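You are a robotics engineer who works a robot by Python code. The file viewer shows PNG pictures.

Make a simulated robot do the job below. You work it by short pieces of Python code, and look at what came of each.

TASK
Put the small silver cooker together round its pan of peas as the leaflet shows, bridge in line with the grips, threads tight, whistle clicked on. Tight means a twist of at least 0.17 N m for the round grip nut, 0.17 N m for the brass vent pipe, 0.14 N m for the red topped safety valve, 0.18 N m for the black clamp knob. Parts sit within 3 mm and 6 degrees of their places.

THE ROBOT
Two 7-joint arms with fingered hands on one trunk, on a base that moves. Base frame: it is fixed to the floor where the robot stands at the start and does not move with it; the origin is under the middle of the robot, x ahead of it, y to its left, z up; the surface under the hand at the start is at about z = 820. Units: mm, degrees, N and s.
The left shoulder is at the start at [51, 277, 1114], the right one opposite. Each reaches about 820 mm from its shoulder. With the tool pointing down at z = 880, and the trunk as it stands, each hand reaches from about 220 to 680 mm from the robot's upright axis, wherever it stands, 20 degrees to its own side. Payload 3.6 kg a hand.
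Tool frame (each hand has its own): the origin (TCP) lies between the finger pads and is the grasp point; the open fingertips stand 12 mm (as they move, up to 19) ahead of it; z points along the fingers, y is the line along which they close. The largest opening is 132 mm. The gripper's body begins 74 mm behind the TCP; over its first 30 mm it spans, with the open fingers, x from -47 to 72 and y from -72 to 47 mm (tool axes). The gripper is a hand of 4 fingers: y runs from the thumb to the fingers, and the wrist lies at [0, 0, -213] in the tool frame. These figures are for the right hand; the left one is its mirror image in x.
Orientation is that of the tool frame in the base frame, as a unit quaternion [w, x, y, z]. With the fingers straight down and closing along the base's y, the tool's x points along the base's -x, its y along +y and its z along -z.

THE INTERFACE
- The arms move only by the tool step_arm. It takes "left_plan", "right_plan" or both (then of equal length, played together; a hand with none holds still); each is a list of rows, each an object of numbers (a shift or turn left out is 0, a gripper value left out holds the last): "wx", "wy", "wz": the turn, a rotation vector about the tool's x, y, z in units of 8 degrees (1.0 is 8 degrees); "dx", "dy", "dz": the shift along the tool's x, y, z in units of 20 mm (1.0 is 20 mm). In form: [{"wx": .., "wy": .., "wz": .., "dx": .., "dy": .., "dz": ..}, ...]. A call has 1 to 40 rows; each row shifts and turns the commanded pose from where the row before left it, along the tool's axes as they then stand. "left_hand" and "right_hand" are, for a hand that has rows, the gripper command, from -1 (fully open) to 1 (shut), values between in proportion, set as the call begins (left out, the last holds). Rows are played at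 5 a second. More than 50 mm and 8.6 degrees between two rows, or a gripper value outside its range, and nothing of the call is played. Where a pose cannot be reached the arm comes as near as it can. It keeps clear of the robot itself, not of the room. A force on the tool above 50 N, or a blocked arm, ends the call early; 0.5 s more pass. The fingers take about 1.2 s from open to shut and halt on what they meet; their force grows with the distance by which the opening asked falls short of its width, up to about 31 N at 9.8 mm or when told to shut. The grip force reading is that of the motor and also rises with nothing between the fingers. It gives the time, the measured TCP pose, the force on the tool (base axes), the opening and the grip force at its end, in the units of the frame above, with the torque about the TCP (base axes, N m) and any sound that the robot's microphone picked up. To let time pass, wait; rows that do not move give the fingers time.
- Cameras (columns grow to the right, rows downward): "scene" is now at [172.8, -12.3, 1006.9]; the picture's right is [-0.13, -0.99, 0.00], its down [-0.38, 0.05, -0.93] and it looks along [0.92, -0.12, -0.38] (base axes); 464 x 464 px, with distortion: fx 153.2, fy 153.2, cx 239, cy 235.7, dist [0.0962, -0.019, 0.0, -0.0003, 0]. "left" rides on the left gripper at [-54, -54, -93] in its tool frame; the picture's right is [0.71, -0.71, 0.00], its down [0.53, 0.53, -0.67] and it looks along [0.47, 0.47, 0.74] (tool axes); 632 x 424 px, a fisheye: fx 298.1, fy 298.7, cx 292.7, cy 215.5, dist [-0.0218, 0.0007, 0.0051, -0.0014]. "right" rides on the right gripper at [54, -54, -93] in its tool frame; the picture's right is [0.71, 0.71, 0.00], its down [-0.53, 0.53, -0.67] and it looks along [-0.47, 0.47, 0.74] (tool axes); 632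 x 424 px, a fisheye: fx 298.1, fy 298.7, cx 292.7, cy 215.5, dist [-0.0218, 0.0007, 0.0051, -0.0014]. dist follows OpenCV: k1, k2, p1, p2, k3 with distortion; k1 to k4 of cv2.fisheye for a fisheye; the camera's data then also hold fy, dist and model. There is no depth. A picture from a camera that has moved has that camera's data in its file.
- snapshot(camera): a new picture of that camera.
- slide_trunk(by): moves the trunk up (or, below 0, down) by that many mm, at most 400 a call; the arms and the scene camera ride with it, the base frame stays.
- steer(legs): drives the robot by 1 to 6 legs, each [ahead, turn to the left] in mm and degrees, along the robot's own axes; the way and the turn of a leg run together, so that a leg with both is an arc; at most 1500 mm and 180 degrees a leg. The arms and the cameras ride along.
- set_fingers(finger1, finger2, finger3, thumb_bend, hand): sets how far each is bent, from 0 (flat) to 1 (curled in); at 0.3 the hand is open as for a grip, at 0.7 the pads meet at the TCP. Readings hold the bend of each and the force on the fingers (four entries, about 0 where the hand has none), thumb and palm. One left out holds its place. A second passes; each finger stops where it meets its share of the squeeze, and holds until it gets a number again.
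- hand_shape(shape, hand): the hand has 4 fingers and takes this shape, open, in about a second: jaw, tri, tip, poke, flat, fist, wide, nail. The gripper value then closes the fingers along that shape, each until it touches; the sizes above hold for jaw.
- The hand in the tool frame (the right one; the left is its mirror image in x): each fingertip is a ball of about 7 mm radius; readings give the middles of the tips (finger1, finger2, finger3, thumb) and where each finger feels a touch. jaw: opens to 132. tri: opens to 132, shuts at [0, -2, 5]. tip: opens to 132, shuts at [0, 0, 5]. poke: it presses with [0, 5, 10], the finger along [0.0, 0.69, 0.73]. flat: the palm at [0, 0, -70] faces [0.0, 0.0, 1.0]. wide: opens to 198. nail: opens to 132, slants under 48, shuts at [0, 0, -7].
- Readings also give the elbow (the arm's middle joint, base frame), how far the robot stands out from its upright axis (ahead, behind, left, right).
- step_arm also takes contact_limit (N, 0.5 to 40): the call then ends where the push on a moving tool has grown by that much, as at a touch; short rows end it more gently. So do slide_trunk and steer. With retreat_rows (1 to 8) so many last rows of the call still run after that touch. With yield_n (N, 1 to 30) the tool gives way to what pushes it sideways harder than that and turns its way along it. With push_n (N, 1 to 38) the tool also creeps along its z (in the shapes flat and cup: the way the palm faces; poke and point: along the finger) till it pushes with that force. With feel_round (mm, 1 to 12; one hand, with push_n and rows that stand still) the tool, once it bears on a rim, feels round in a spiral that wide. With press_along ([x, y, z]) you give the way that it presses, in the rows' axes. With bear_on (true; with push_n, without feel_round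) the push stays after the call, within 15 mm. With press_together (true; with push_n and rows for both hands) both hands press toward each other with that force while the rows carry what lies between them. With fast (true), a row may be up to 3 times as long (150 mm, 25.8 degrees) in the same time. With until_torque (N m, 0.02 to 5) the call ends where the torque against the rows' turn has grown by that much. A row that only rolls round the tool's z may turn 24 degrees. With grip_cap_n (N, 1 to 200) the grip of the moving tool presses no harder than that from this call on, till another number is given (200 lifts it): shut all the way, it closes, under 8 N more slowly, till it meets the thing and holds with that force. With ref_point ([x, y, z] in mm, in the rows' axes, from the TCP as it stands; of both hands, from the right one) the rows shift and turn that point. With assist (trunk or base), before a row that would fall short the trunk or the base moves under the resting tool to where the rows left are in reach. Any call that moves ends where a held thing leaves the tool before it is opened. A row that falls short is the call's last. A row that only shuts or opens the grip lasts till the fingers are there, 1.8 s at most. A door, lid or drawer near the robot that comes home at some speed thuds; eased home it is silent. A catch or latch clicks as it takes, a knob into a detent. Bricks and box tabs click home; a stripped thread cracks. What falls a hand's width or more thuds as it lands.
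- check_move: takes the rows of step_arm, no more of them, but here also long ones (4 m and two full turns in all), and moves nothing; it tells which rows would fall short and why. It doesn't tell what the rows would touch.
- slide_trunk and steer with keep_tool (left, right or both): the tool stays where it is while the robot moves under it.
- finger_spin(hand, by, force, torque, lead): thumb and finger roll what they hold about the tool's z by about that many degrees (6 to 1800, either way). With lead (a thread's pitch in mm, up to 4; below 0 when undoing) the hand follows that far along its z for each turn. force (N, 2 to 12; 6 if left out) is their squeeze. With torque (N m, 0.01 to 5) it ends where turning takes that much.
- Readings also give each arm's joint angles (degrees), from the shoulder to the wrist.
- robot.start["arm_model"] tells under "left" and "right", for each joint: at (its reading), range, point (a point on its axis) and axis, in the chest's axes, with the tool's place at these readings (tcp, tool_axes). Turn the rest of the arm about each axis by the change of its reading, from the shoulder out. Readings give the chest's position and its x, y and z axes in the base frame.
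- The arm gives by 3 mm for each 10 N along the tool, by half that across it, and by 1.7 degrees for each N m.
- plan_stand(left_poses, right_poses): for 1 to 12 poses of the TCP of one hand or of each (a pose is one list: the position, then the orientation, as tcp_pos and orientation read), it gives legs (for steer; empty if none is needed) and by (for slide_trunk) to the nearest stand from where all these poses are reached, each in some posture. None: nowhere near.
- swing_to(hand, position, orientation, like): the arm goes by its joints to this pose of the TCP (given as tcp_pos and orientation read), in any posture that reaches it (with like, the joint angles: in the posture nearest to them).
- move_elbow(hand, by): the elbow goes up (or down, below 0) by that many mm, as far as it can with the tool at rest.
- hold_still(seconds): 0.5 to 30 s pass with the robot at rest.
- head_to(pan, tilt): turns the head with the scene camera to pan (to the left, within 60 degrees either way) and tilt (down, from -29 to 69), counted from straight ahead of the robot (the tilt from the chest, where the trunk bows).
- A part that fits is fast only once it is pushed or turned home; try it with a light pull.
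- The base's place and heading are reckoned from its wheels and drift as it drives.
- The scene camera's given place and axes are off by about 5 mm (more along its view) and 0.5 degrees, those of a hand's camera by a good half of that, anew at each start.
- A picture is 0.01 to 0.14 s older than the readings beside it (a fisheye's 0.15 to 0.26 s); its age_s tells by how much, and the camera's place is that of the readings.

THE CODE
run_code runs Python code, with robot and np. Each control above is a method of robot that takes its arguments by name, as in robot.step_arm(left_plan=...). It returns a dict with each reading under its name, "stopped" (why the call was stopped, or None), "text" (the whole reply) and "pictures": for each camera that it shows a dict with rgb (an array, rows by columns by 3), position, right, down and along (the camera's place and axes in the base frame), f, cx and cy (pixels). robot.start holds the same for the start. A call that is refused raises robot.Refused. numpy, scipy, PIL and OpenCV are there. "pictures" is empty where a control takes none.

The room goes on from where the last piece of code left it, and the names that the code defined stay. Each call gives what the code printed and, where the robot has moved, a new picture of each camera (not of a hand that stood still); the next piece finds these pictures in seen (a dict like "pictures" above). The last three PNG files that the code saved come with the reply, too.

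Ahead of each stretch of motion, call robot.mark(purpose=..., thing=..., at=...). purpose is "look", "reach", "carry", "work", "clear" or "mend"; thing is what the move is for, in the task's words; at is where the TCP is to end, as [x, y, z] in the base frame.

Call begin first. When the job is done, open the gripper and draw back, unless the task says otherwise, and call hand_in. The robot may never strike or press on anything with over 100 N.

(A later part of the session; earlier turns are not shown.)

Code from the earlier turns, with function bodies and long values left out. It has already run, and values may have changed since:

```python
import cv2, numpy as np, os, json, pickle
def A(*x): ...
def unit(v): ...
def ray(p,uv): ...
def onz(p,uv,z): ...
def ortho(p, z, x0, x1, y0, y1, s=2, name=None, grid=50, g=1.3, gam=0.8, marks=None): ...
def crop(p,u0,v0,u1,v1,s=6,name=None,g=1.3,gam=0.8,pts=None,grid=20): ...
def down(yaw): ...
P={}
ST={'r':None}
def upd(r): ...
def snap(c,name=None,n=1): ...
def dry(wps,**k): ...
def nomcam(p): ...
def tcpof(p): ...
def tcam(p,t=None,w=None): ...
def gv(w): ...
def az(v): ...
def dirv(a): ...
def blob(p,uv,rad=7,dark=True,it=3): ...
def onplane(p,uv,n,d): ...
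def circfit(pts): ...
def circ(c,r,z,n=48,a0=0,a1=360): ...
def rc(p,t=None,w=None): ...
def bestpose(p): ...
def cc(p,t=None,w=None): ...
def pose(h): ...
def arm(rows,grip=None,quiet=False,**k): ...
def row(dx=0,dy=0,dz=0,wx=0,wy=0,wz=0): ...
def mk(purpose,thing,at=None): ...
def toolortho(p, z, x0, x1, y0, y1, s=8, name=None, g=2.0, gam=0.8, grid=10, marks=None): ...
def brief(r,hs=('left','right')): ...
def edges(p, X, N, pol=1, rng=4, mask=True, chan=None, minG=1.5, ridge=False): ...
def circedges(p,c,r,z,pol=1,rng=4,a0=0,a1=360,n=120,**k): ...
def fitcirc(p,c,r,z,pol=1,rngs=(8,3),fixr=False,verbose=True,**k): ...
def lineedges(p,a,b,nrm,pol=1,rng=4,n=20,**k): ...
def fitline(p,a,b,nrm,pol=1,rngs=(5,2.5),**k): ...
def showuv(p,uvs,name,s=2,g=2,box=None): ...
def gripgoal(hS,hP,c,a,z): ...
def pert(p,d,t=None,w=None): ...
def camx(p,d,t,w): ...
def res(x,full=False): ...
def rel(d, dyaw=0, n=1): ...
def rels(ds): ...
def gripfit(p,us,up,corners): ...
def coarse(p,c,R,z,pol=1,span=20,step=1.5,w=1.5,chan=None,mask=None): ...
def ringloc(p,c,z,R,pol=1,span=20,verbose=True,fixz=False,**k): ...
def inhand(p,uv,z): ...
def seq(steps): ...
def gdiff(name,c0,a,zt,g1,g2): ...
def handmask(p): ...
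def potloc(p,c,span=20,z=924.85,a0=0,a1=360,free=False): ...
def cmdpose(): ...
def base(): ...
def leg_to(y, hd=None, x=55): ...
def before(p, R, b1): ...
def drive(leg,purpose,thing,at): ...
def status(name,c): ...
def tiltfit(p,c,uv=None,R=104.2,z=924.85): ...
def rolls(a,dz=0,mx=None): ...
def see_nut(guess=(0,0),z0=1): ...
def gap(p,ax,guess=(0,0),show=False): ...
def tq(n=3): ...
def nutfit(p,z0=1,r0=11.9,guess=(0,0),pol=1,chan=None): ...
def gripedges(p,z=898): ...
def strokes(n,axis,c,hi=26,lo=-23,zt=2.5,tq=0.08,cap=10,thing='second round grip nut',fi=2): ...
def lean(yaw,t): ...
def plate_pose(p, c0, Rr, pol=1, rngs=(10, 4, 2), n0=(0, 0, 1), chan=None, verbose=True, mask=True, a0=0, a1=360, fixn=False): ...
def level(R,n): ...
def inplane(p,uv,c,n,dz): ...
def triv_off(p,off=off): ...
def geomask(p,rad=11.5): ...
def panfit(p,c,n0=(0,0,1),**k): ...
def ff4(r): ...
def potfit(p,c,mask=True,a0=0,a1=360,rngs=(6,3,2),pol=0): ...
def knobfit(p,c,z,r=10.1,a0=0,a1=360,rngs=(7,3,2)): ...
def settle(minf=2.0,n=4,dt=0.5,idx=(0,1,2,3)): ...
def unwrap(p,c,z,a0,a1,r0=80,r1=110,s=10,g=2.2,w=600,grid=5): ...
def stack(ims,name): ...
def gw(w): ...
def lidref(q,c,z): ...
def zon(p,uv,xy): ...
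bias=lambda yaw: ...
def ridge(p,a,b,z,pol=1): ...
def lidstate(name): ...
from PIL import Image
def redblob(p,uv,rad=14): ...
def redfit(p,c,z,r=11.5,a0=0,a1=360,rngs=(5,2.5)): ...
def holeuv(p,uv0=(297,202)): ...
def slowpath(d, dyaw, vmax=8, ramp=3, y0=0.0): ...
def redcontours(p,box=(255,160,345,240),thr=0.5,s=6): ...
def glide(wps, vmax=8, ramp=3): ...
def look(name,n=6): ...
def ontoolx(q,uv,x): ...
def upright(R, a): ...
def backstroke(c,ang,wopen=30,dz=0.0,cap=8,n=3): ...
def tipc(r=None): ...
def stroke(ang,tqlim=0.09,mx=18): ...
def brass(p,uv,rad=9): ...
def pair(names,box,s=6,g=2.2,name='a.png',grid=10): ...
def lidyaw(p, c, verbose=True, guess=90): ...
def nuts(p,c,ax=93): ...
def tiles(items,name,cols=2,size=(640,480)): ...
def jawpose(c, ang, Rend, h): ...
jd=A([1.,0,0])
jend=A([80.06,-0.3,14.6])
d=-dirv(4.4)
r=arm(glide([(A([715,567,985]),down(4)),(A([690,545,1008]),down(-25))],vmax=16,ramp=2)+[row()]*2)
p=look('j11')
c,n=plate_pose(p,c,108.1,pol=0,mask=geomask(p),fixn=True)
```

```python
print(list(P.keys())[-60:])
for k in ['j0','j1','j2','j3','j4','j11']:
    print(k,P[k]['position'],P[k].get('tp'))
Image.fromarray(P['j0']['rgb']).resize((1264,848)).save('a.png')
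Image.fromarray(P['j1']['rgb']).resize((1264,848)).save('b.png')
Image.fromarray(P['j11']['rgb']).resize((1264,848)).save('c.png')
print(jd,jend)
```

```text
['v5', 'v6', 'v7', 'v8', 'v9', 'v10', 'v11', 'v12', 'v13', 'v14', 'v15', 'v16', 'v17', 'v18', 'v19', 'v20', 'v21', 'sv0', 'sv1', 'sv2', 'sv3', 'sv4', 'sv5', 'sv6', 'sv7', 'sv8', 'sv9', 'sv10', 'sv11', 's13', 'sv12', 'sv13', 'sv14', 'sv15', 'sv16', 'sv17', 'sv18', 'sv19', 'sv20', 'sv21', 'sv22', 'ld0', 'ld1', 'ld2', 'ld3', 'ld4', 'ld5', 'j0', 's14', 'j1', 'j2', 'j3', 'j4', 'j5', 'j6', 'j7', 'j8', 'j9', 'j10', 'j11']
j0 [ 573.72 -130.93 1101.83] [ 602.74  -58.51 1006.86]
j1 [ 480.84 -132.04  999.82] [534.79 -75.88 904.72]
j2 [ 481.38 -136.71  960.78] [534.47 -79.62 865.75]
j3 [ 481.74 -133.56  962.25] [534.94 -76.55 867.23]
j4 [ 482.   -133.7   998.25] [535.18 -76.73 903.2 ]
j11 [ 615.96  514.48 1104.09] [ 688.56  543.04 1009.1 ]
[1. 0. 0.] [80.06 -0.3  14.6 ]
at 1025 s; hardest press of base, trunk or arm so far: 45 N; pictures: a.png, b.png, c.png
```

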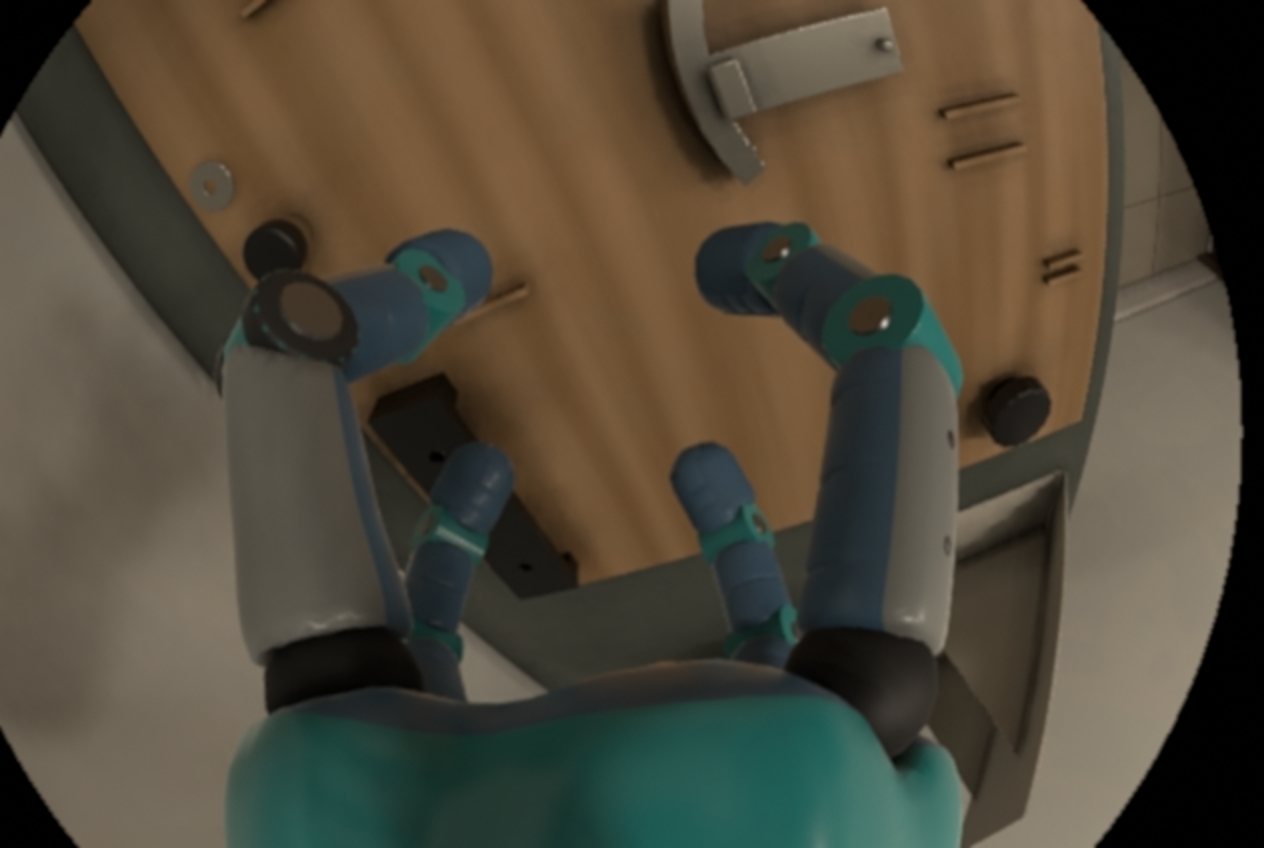

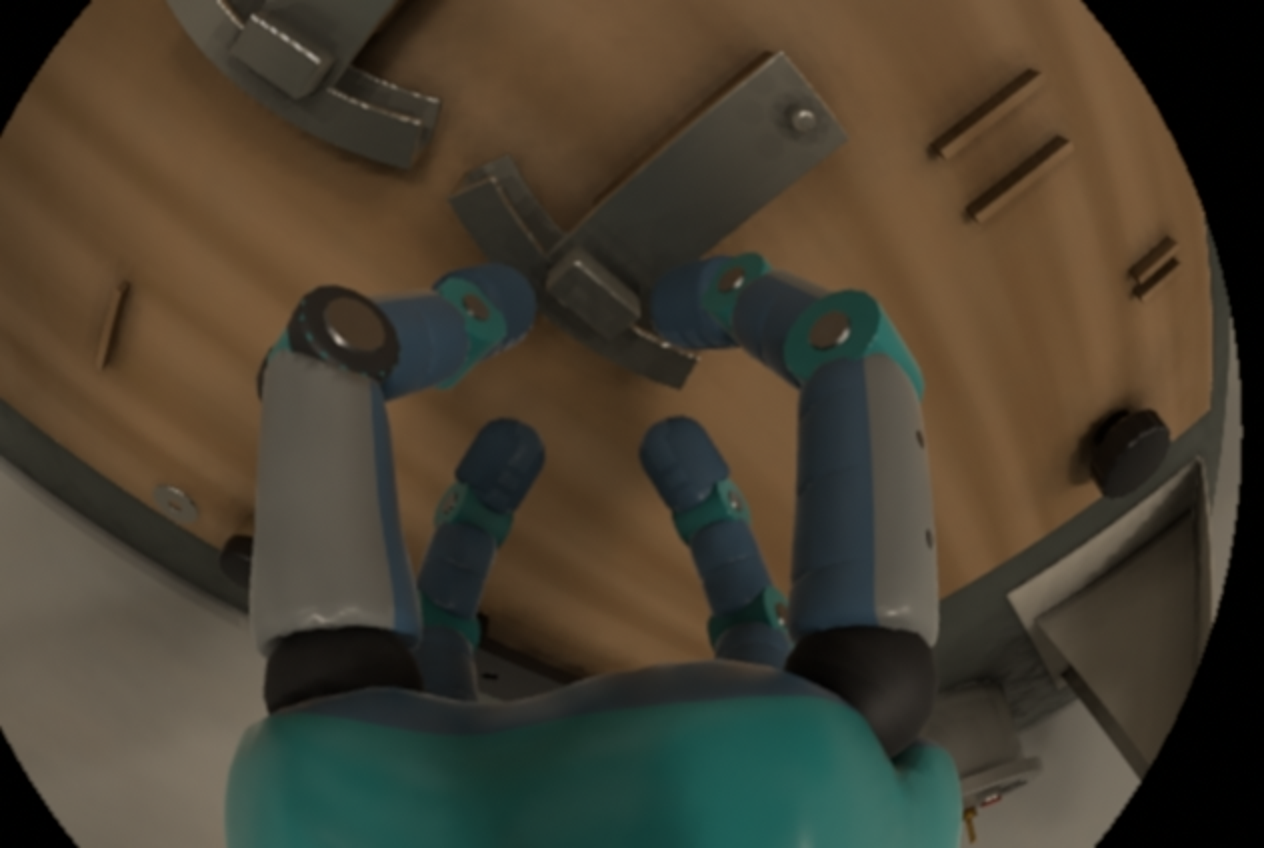

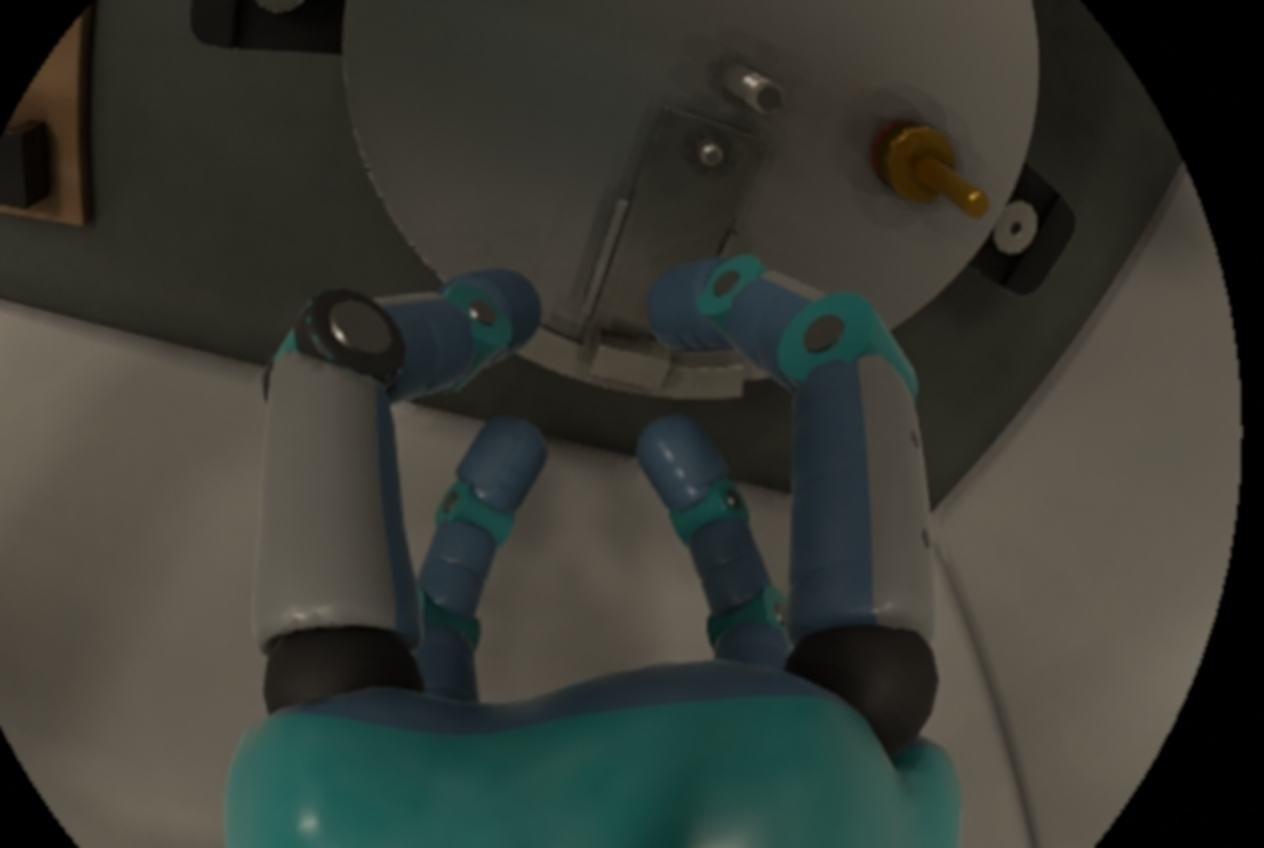

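```python
for k,n in zip(['lf1','lf2','lf3'],'abc'):
    print(k,P[k]['rgb'].shape,P[k]['position'])
    im=P[k]['rgb'].astype(float); im=np.clip((im/255*1.4),0,1)**0.8*255
    Image.fromarray(im.astype('uint8')).resize((1580,1060),Image.BICUBIC).save(n+'.png')
```

```text
lf1 (424, 632, 3) [ 260.2  368.7 1077.2]
lf2 (424, 632, 3) [ 265.5  491.1 1079.9]
lf3 (424, 632, 3) [ 249.7  556.  1075.4]
at 1025 s; hardest press of base, trunk or arm so far: 45 N; pictures: a.png, b.png, c.png
```

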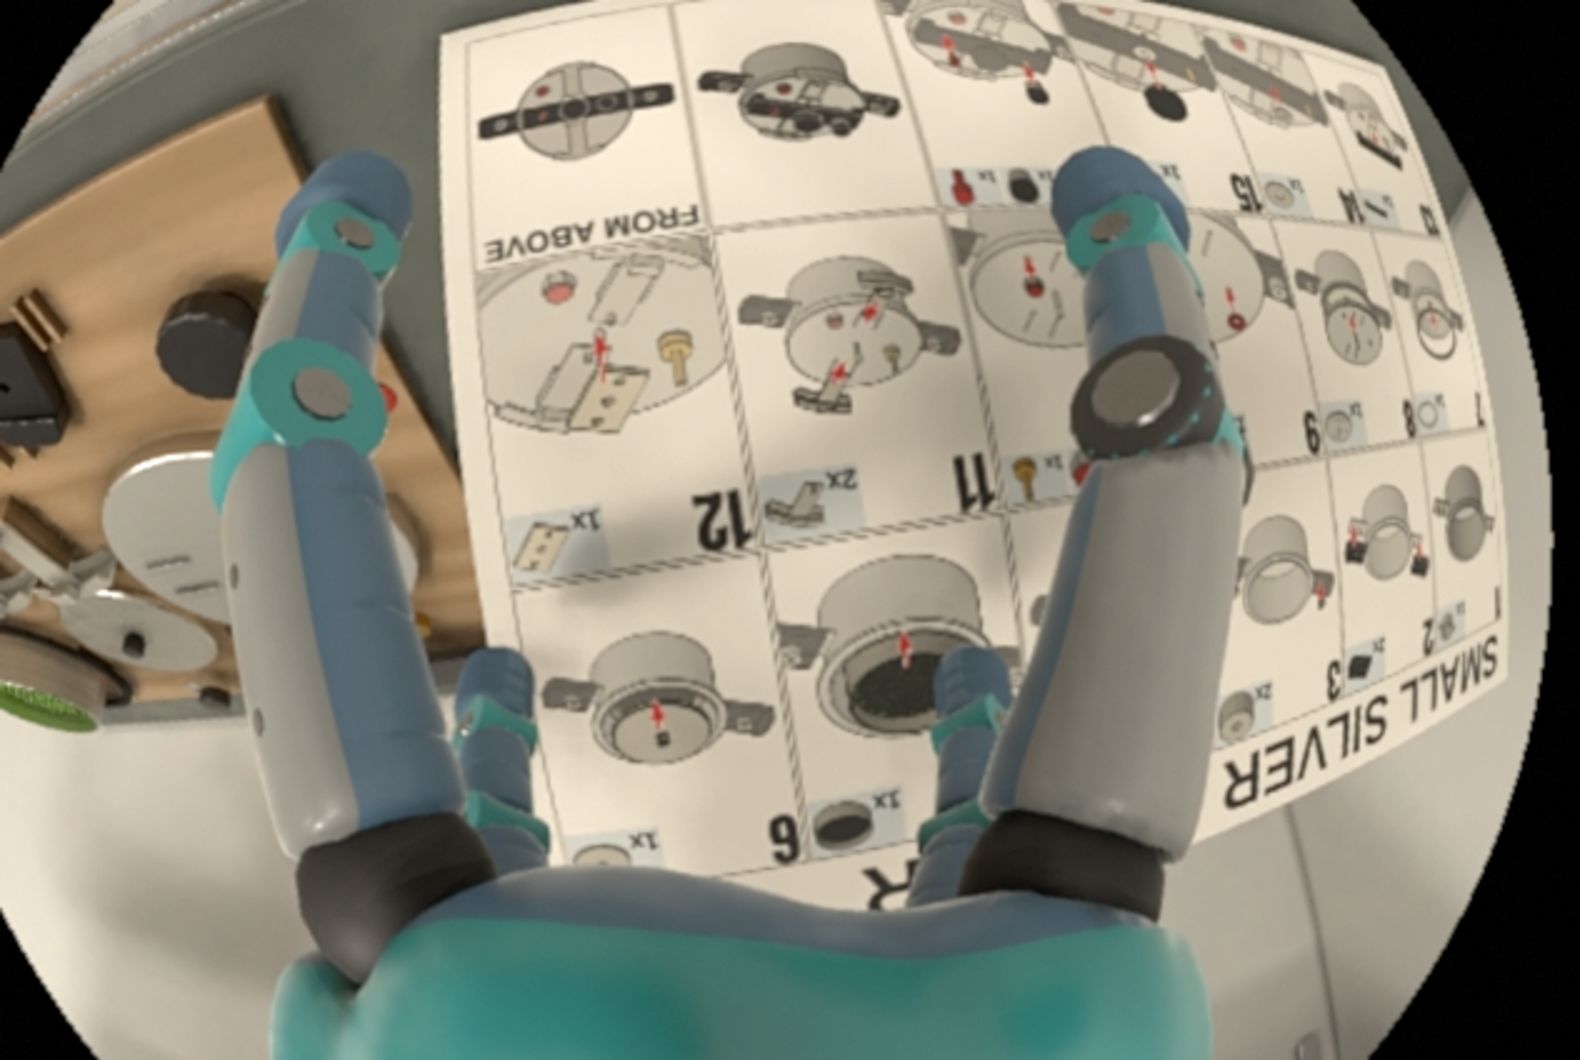

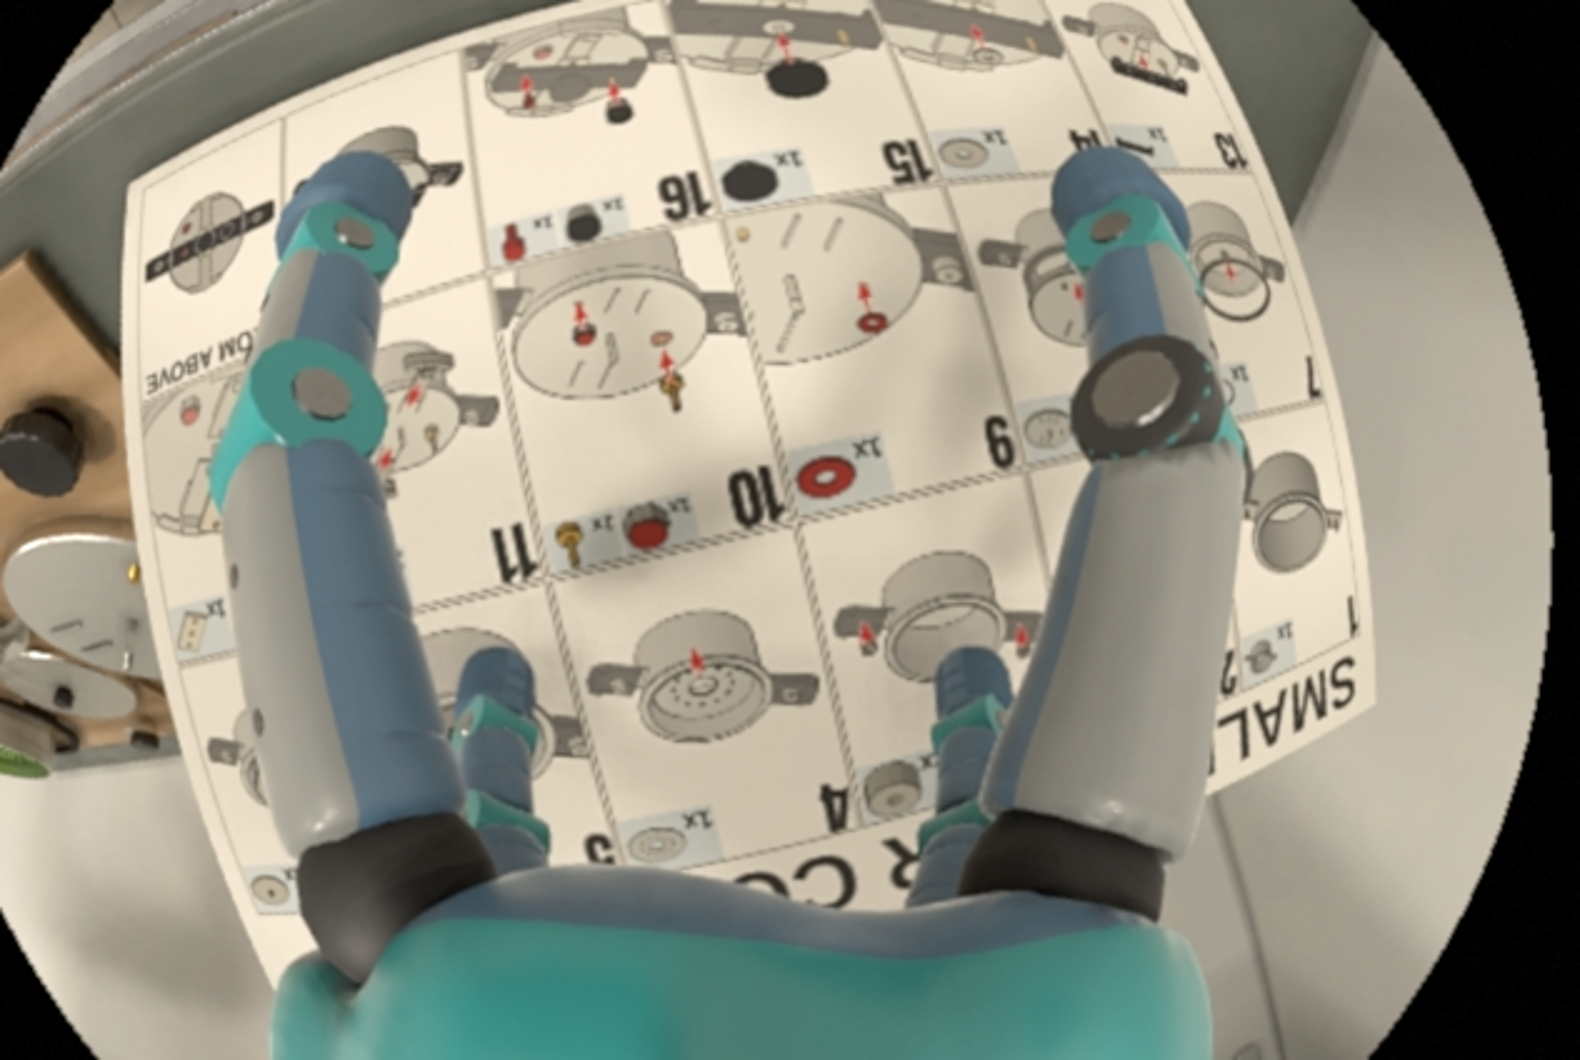

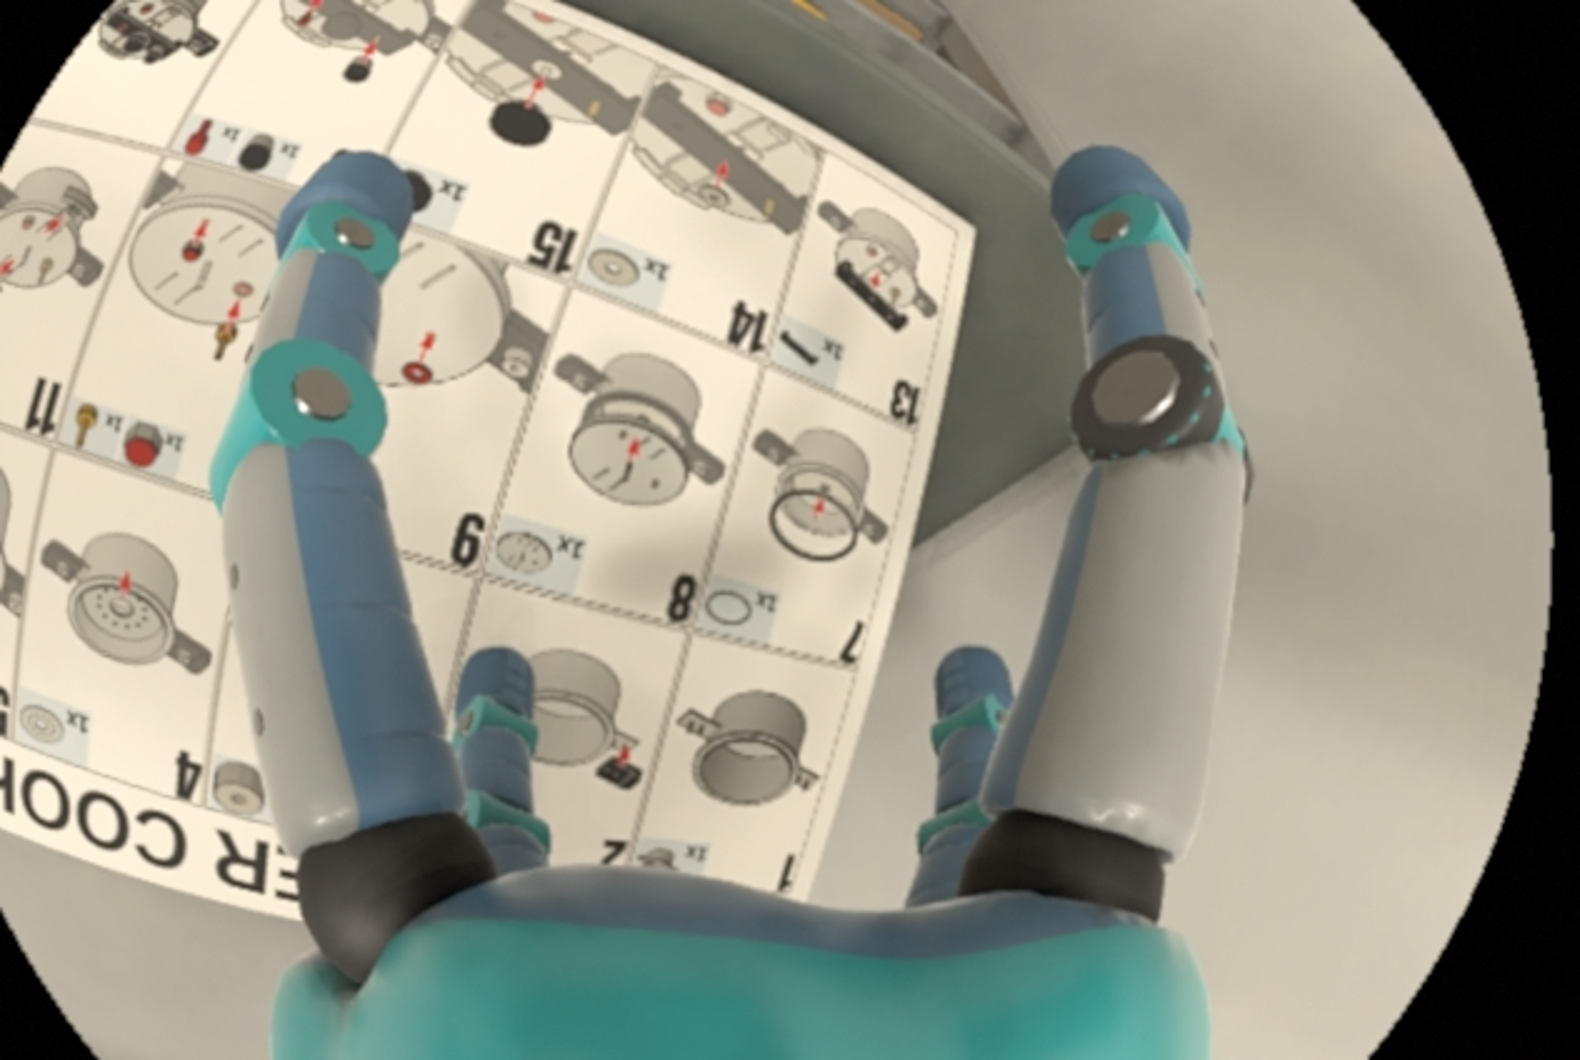

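```python
s=snap('scene','s15',4); p=look('j12')
print(s['position'],s['along'])
im=s['rgb'].astype(float); im=np.clip((im/255*1.4),0,1)**0.8*255
Image.fromarray(im.astype('uint8')).resize((1392,1392),Image.BICUBIC).save('a.png')
im=p['rgb'].astype(float); im=np.clip((im/255*1.6),0,1)**0.8*255
Image.fromarray(im.astype('uint8')).resize((1264,848),Image.BICUBIC).save('b.png')
print([k for k in P if k.startswith('s') and not k.startswith('sv')])
```

```text
look j12 tcp [ 688.6  543.  1009.1] yaw -24.9 tilt [ 0.1 -0. ]
[ 115.2  337.  1112.7] [ 0.69  0.38 -0.62]
['s0_scene', 's0_right', 's0_left', 's1', 's2', 's3', 's4', 's5', 's6', 's7', 's8', 's9', 's10', 's11', 's0', 's12', 's13', 's14', 's15']
at 1025 s; hardest press of base, trunk or arm so far: 45 N; pictures: a.png, b.png
```

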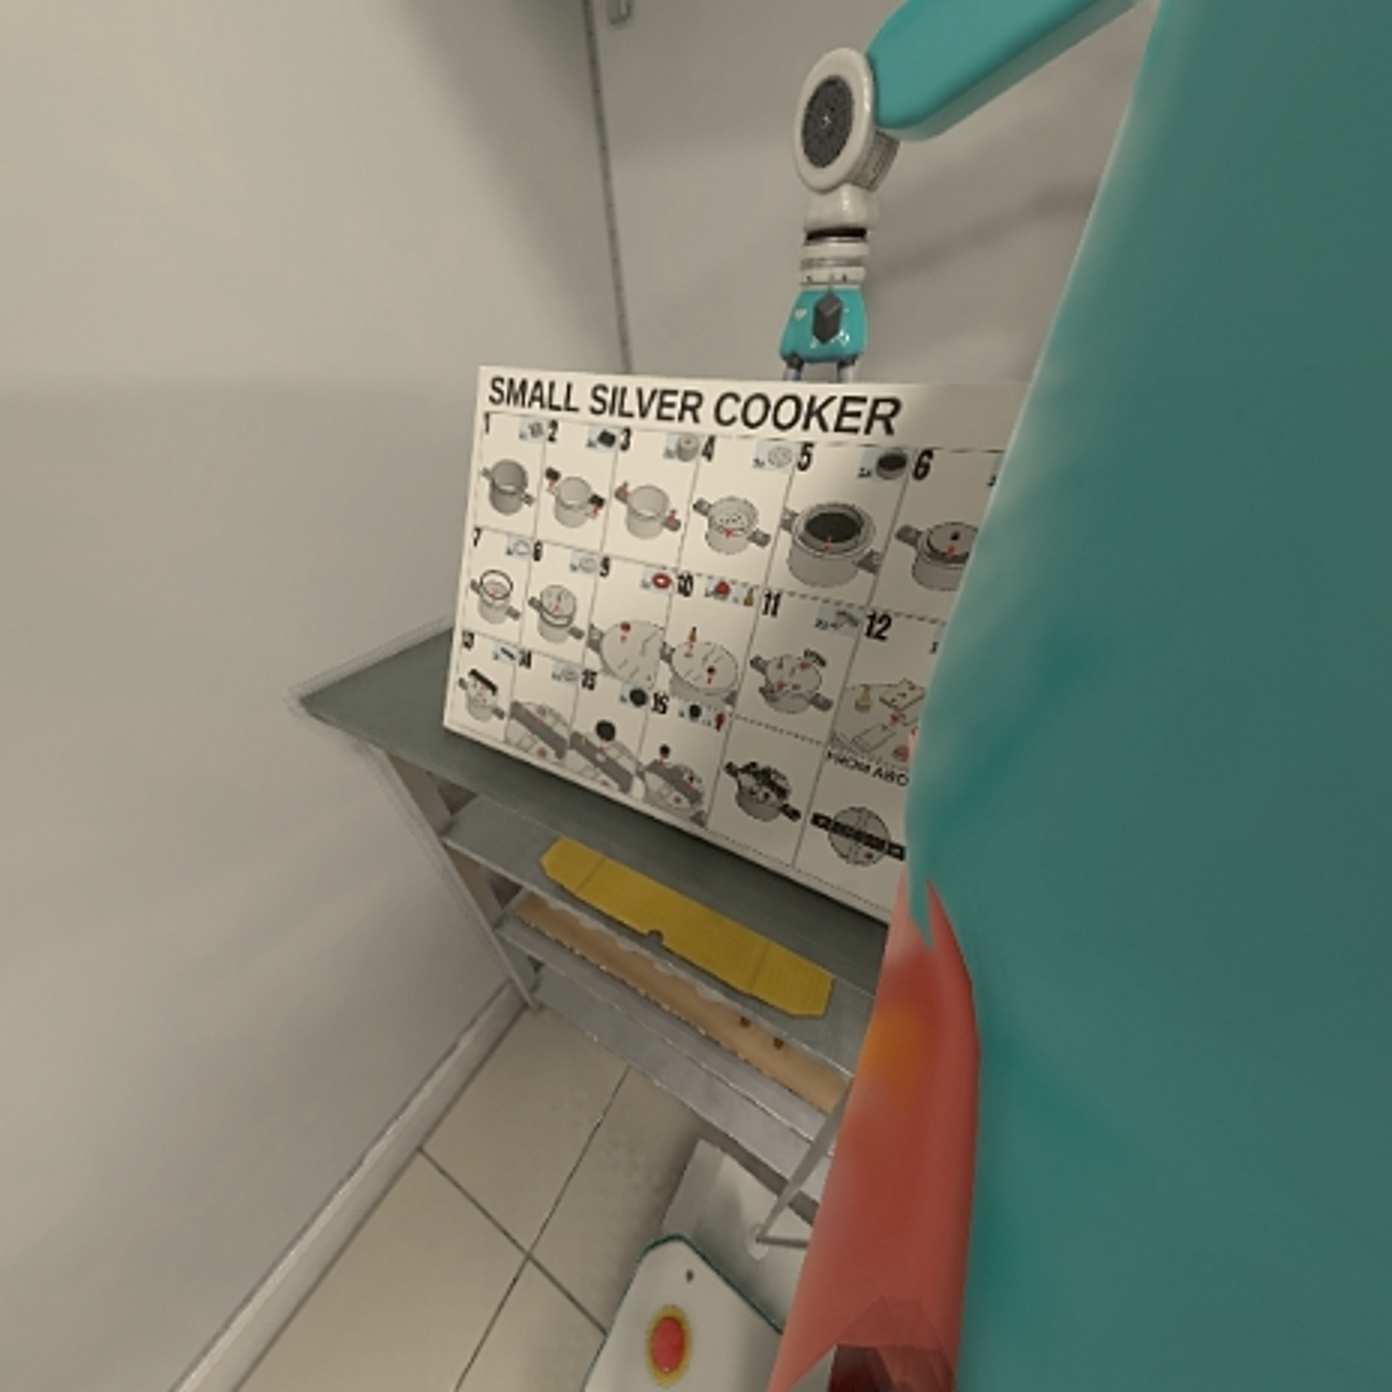

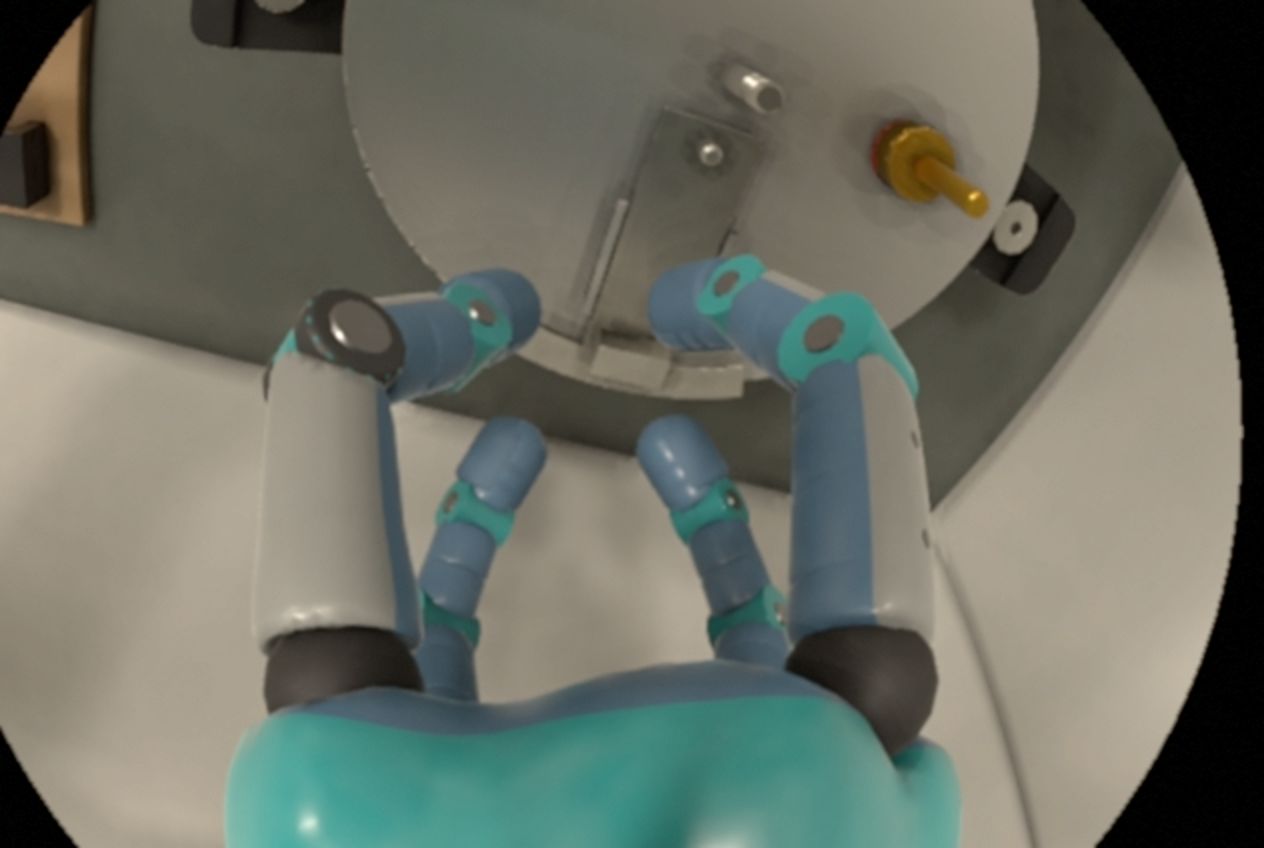

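```python
print(dry([(A([534,549,905]),down(-90)),(A([534,549,865]),down(-90))]))
print(dry([(A([560,549,1015]),down(30)),(A([560,549,1015]),down(94)),(A([511,550,955]),down(94))]))
ortho(P['j0'],852.6,420,600,-260,-100,s=6,name='a.png',grid=20,g=1.6)
print(leg_to(-510,x=40))
```

```text
clear: shelf 123 leaflet arm -25 hand -5 | elbow z 1223..1304 end [ 623.  315. 1223.] J [ 31.  89. -60. 107.  82. -61. 118.] err 0.0
every row is in reach
None
clear: shelf 114 leaflet arm -36 hand -25 | elbow z 1266..1313 end [ 624.  302. 1266.] J [ 35.  96. -52. 117.  89. -70. -63.] err 0.0
every row is in reach
None
([-728.9, 2.200000000000003], array([  39.17, -510.  ,   91.2 ]))
at 1025 s; hardest press of base, trunk or arm so far: 45 N; pictures: scene, a.png
```

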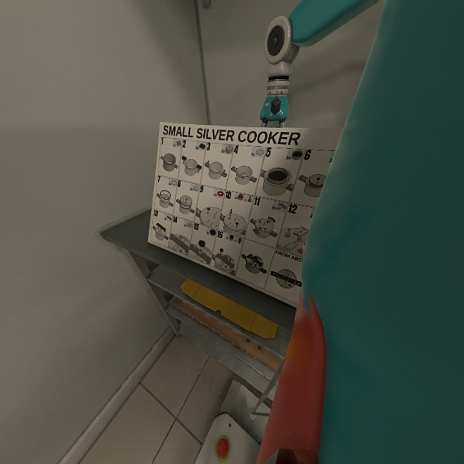

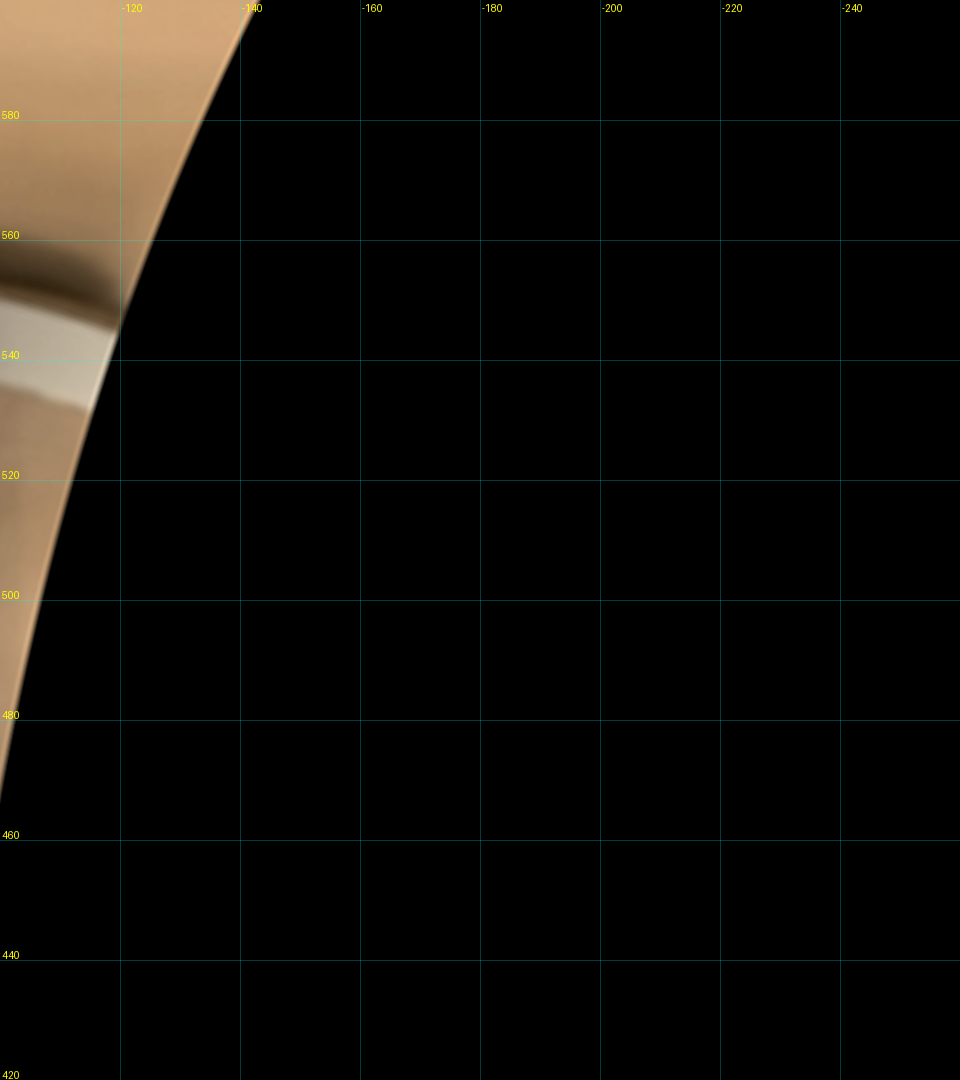

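```python
s=P['s15']; tp=pose('right')[0]
d=unit(np.r_[tp[:2]-s['position'][:2],0]); lat=np.cross([0,0,1],d)
def onv(uv):
    r=ray(s,A(uv)/3.0); r=A(r).reshape(-1,3)[-1]
    t=((tp-s['position'])@d)/(r@d); X=s['position']+t*r
    return round((X-tp)@lat,1),round(X[2]-tp[2],1)
for uv in [(779,355),(865,350),(795,292),(864,292),(802,270),(866,270),(805,210),(878,210),(793,130),(898,150),(850,48),(820,193),(828,120),(920,138)]:
    print(uv,onv(uv))
crop(s,250,10,320,135,s=9,name='a.png',g=1.4)
print(ST['r']['right_elbow'] if 'right_elbow' in ST['r'] else ST['r'].keys())
# leaflet top edge from the scene picture assuming z
for z in (1080,1087,1094):
    print(z,[onz(s,A(uv)/3.0,z).round(0) for uv in [(480,366),(700,378),(1025,383)]])
print([onz(s,A(uv)/3.0,821).round(0) for uv in [(444,725),(700,843),(890,927)]])
```

```text
(779, 355) (np.float64(35.8), np.float64(84.7))
(865, 350) (np.float64(-48.3), np.float64(87.5))
(795, 292) (np.float64(25.0), np.float64(129.3))
(864, 292) (np.float64(-38.5), np.float64(127.8))
(802, 270) (np.float64(20.3), np.float64(143.3))
(866, 270) (np.float64(-37.2), np.float64(141.8))
(805, 210) (np.float64(22.3), np.float64(178.9))
(878, 210) (np.float64(-39.3), np.float64(176.7))
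(793, 130) (np.float64(37.5), np.float64(221.1))
(898, 150) (np.float64(-47.5), np.float64(207.6))
(850, 48) (np.float64(-0.6), np.float64(256.8))
(820, 193) (np.float64(10.9), np.float64(187.8))
(828, 120) (np.float64(10.4), np.float64(224.8))
(920, 138) (np.float64(-62.8), np.float64(212.7))
[620.7, 273.5, 1305.4]
1080 [array([ 542.,  860., 1080.]), array([ 581.,  614., 1080.]), array([ 586.,  348., 1080.])]
1087 [array([ 450.,  748., 1087.]), array([ 481.,  555., 1087.]), array([ 485.,  346., 1087.])]
1094 [array([ 359.,  636., 1094.]), array([ 381.,  495., 1094.]), array([ 385.,  343., 1094.])]
[array([291., 733., 821.]), array([292., 450., 821.]), array([299., 315., 821.])]
at 1025 s; hardest press of base, trunk or arm so far: 45 N; pictures: a.png
```

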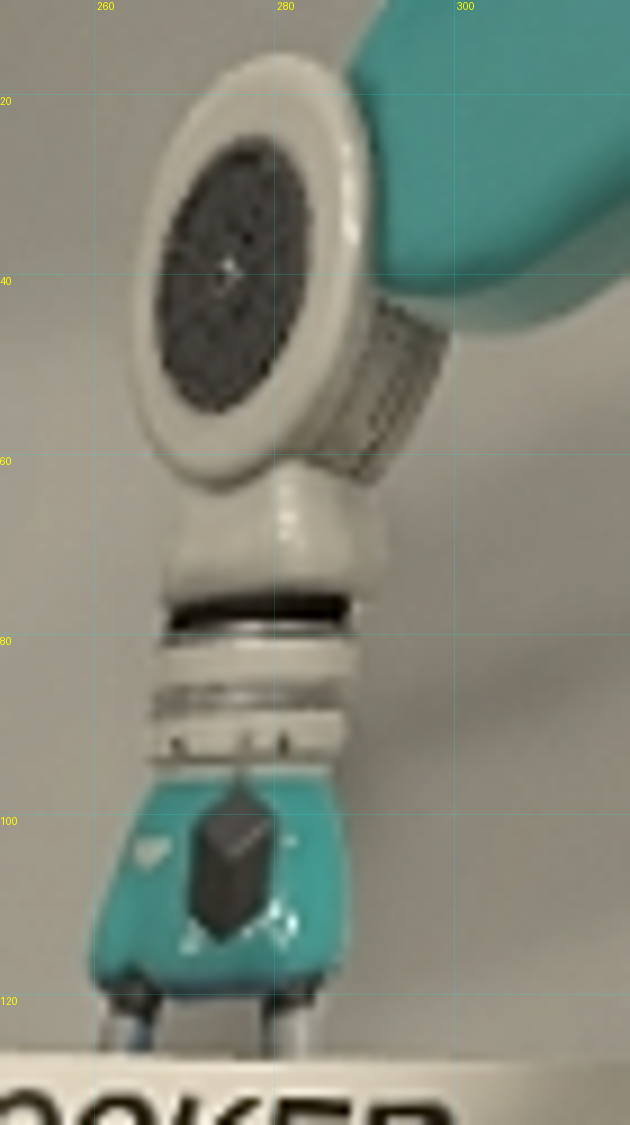

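```python
leg,_=leg_to(-520,x=40); print(leg)
r=drive(leg,'reach','second jaw',[690,-190,1009])
print(base(),pose('right')[0])
```

```text
[-738.9, 2.200000000000003]
t 1029.1 base [43.1, -527.4, 91.2] trunk -503.0
  right p [679.6, -175.8, 1008.7] yaw -22.6 tilt [0. 0.] F [-0.5, -0.4, 0.1] T [0.02, 0.0, 0.0] w 35.8 g 0.1 jaw
     ff [0.0, 0.0, 0.1, 0.0, 0.0, 0.0] tips [[25.2, -0.3, 4.7], [0.2, 23.9, 5.2], [-25.0, -0.5, 4.8], [0.1, -24.2, 5.3]] J [ 34 106 -54  87 108 -72  16] elb z 1304.9
[  43.1 -527.4   91.2] [ 679.6 -175.8 1008.7]
at 1029 s; hardest press of base, trunk or arm so far: 45 N; pictures: scene, right, left
```

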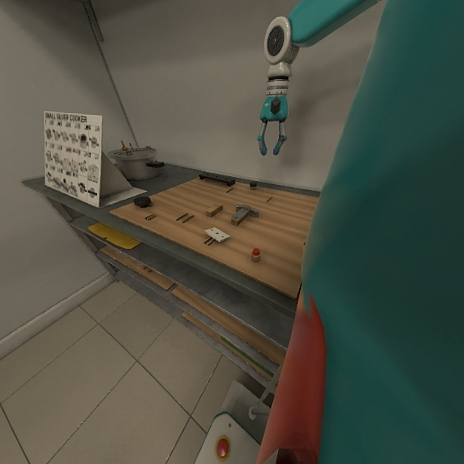

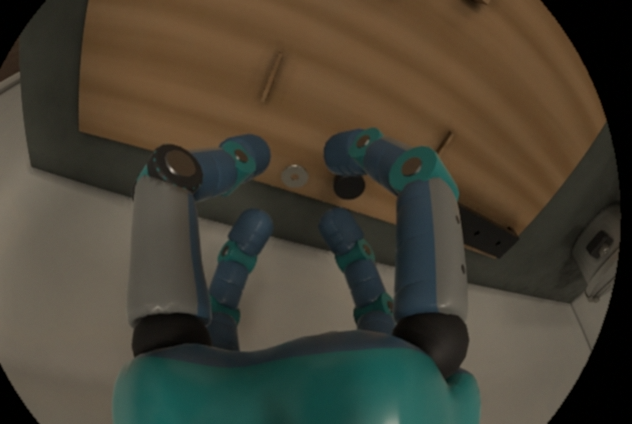

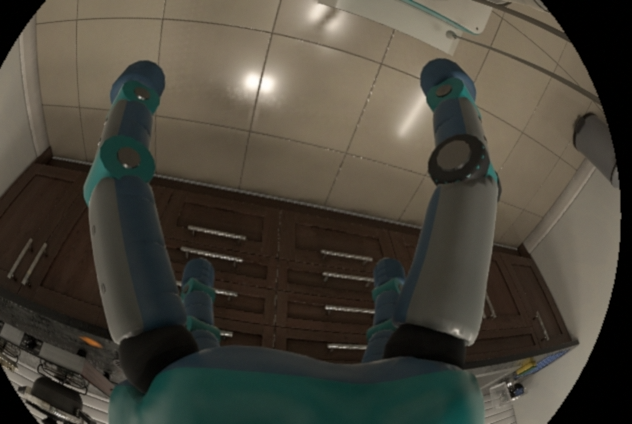

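```python
s=snap('scene','s16',6); p=look('k0')
ortho(s,858,330,620,-340,-40,s=4,name='a.png',grid=20,g=1.2)
crop(s,60,100,200,230,s=8,name='b.png',g=1.2,grid=10)
print('steel washer now',onz(p,(294,177),831), 'then', onz(P['j0'],(106,93),831))
```

```text
look k0 tcp [ 679.  -176.9 1008.4] yaw -22.7 tilt [ 0. -0.]
steel washer now [ 779.46 -135.59  831.  ] then [ 782.3  -143.56  831.  ]
at 1029 s; hardest press of base, trunk or arm so far: 45 N; pictures: a.png, b.png
```

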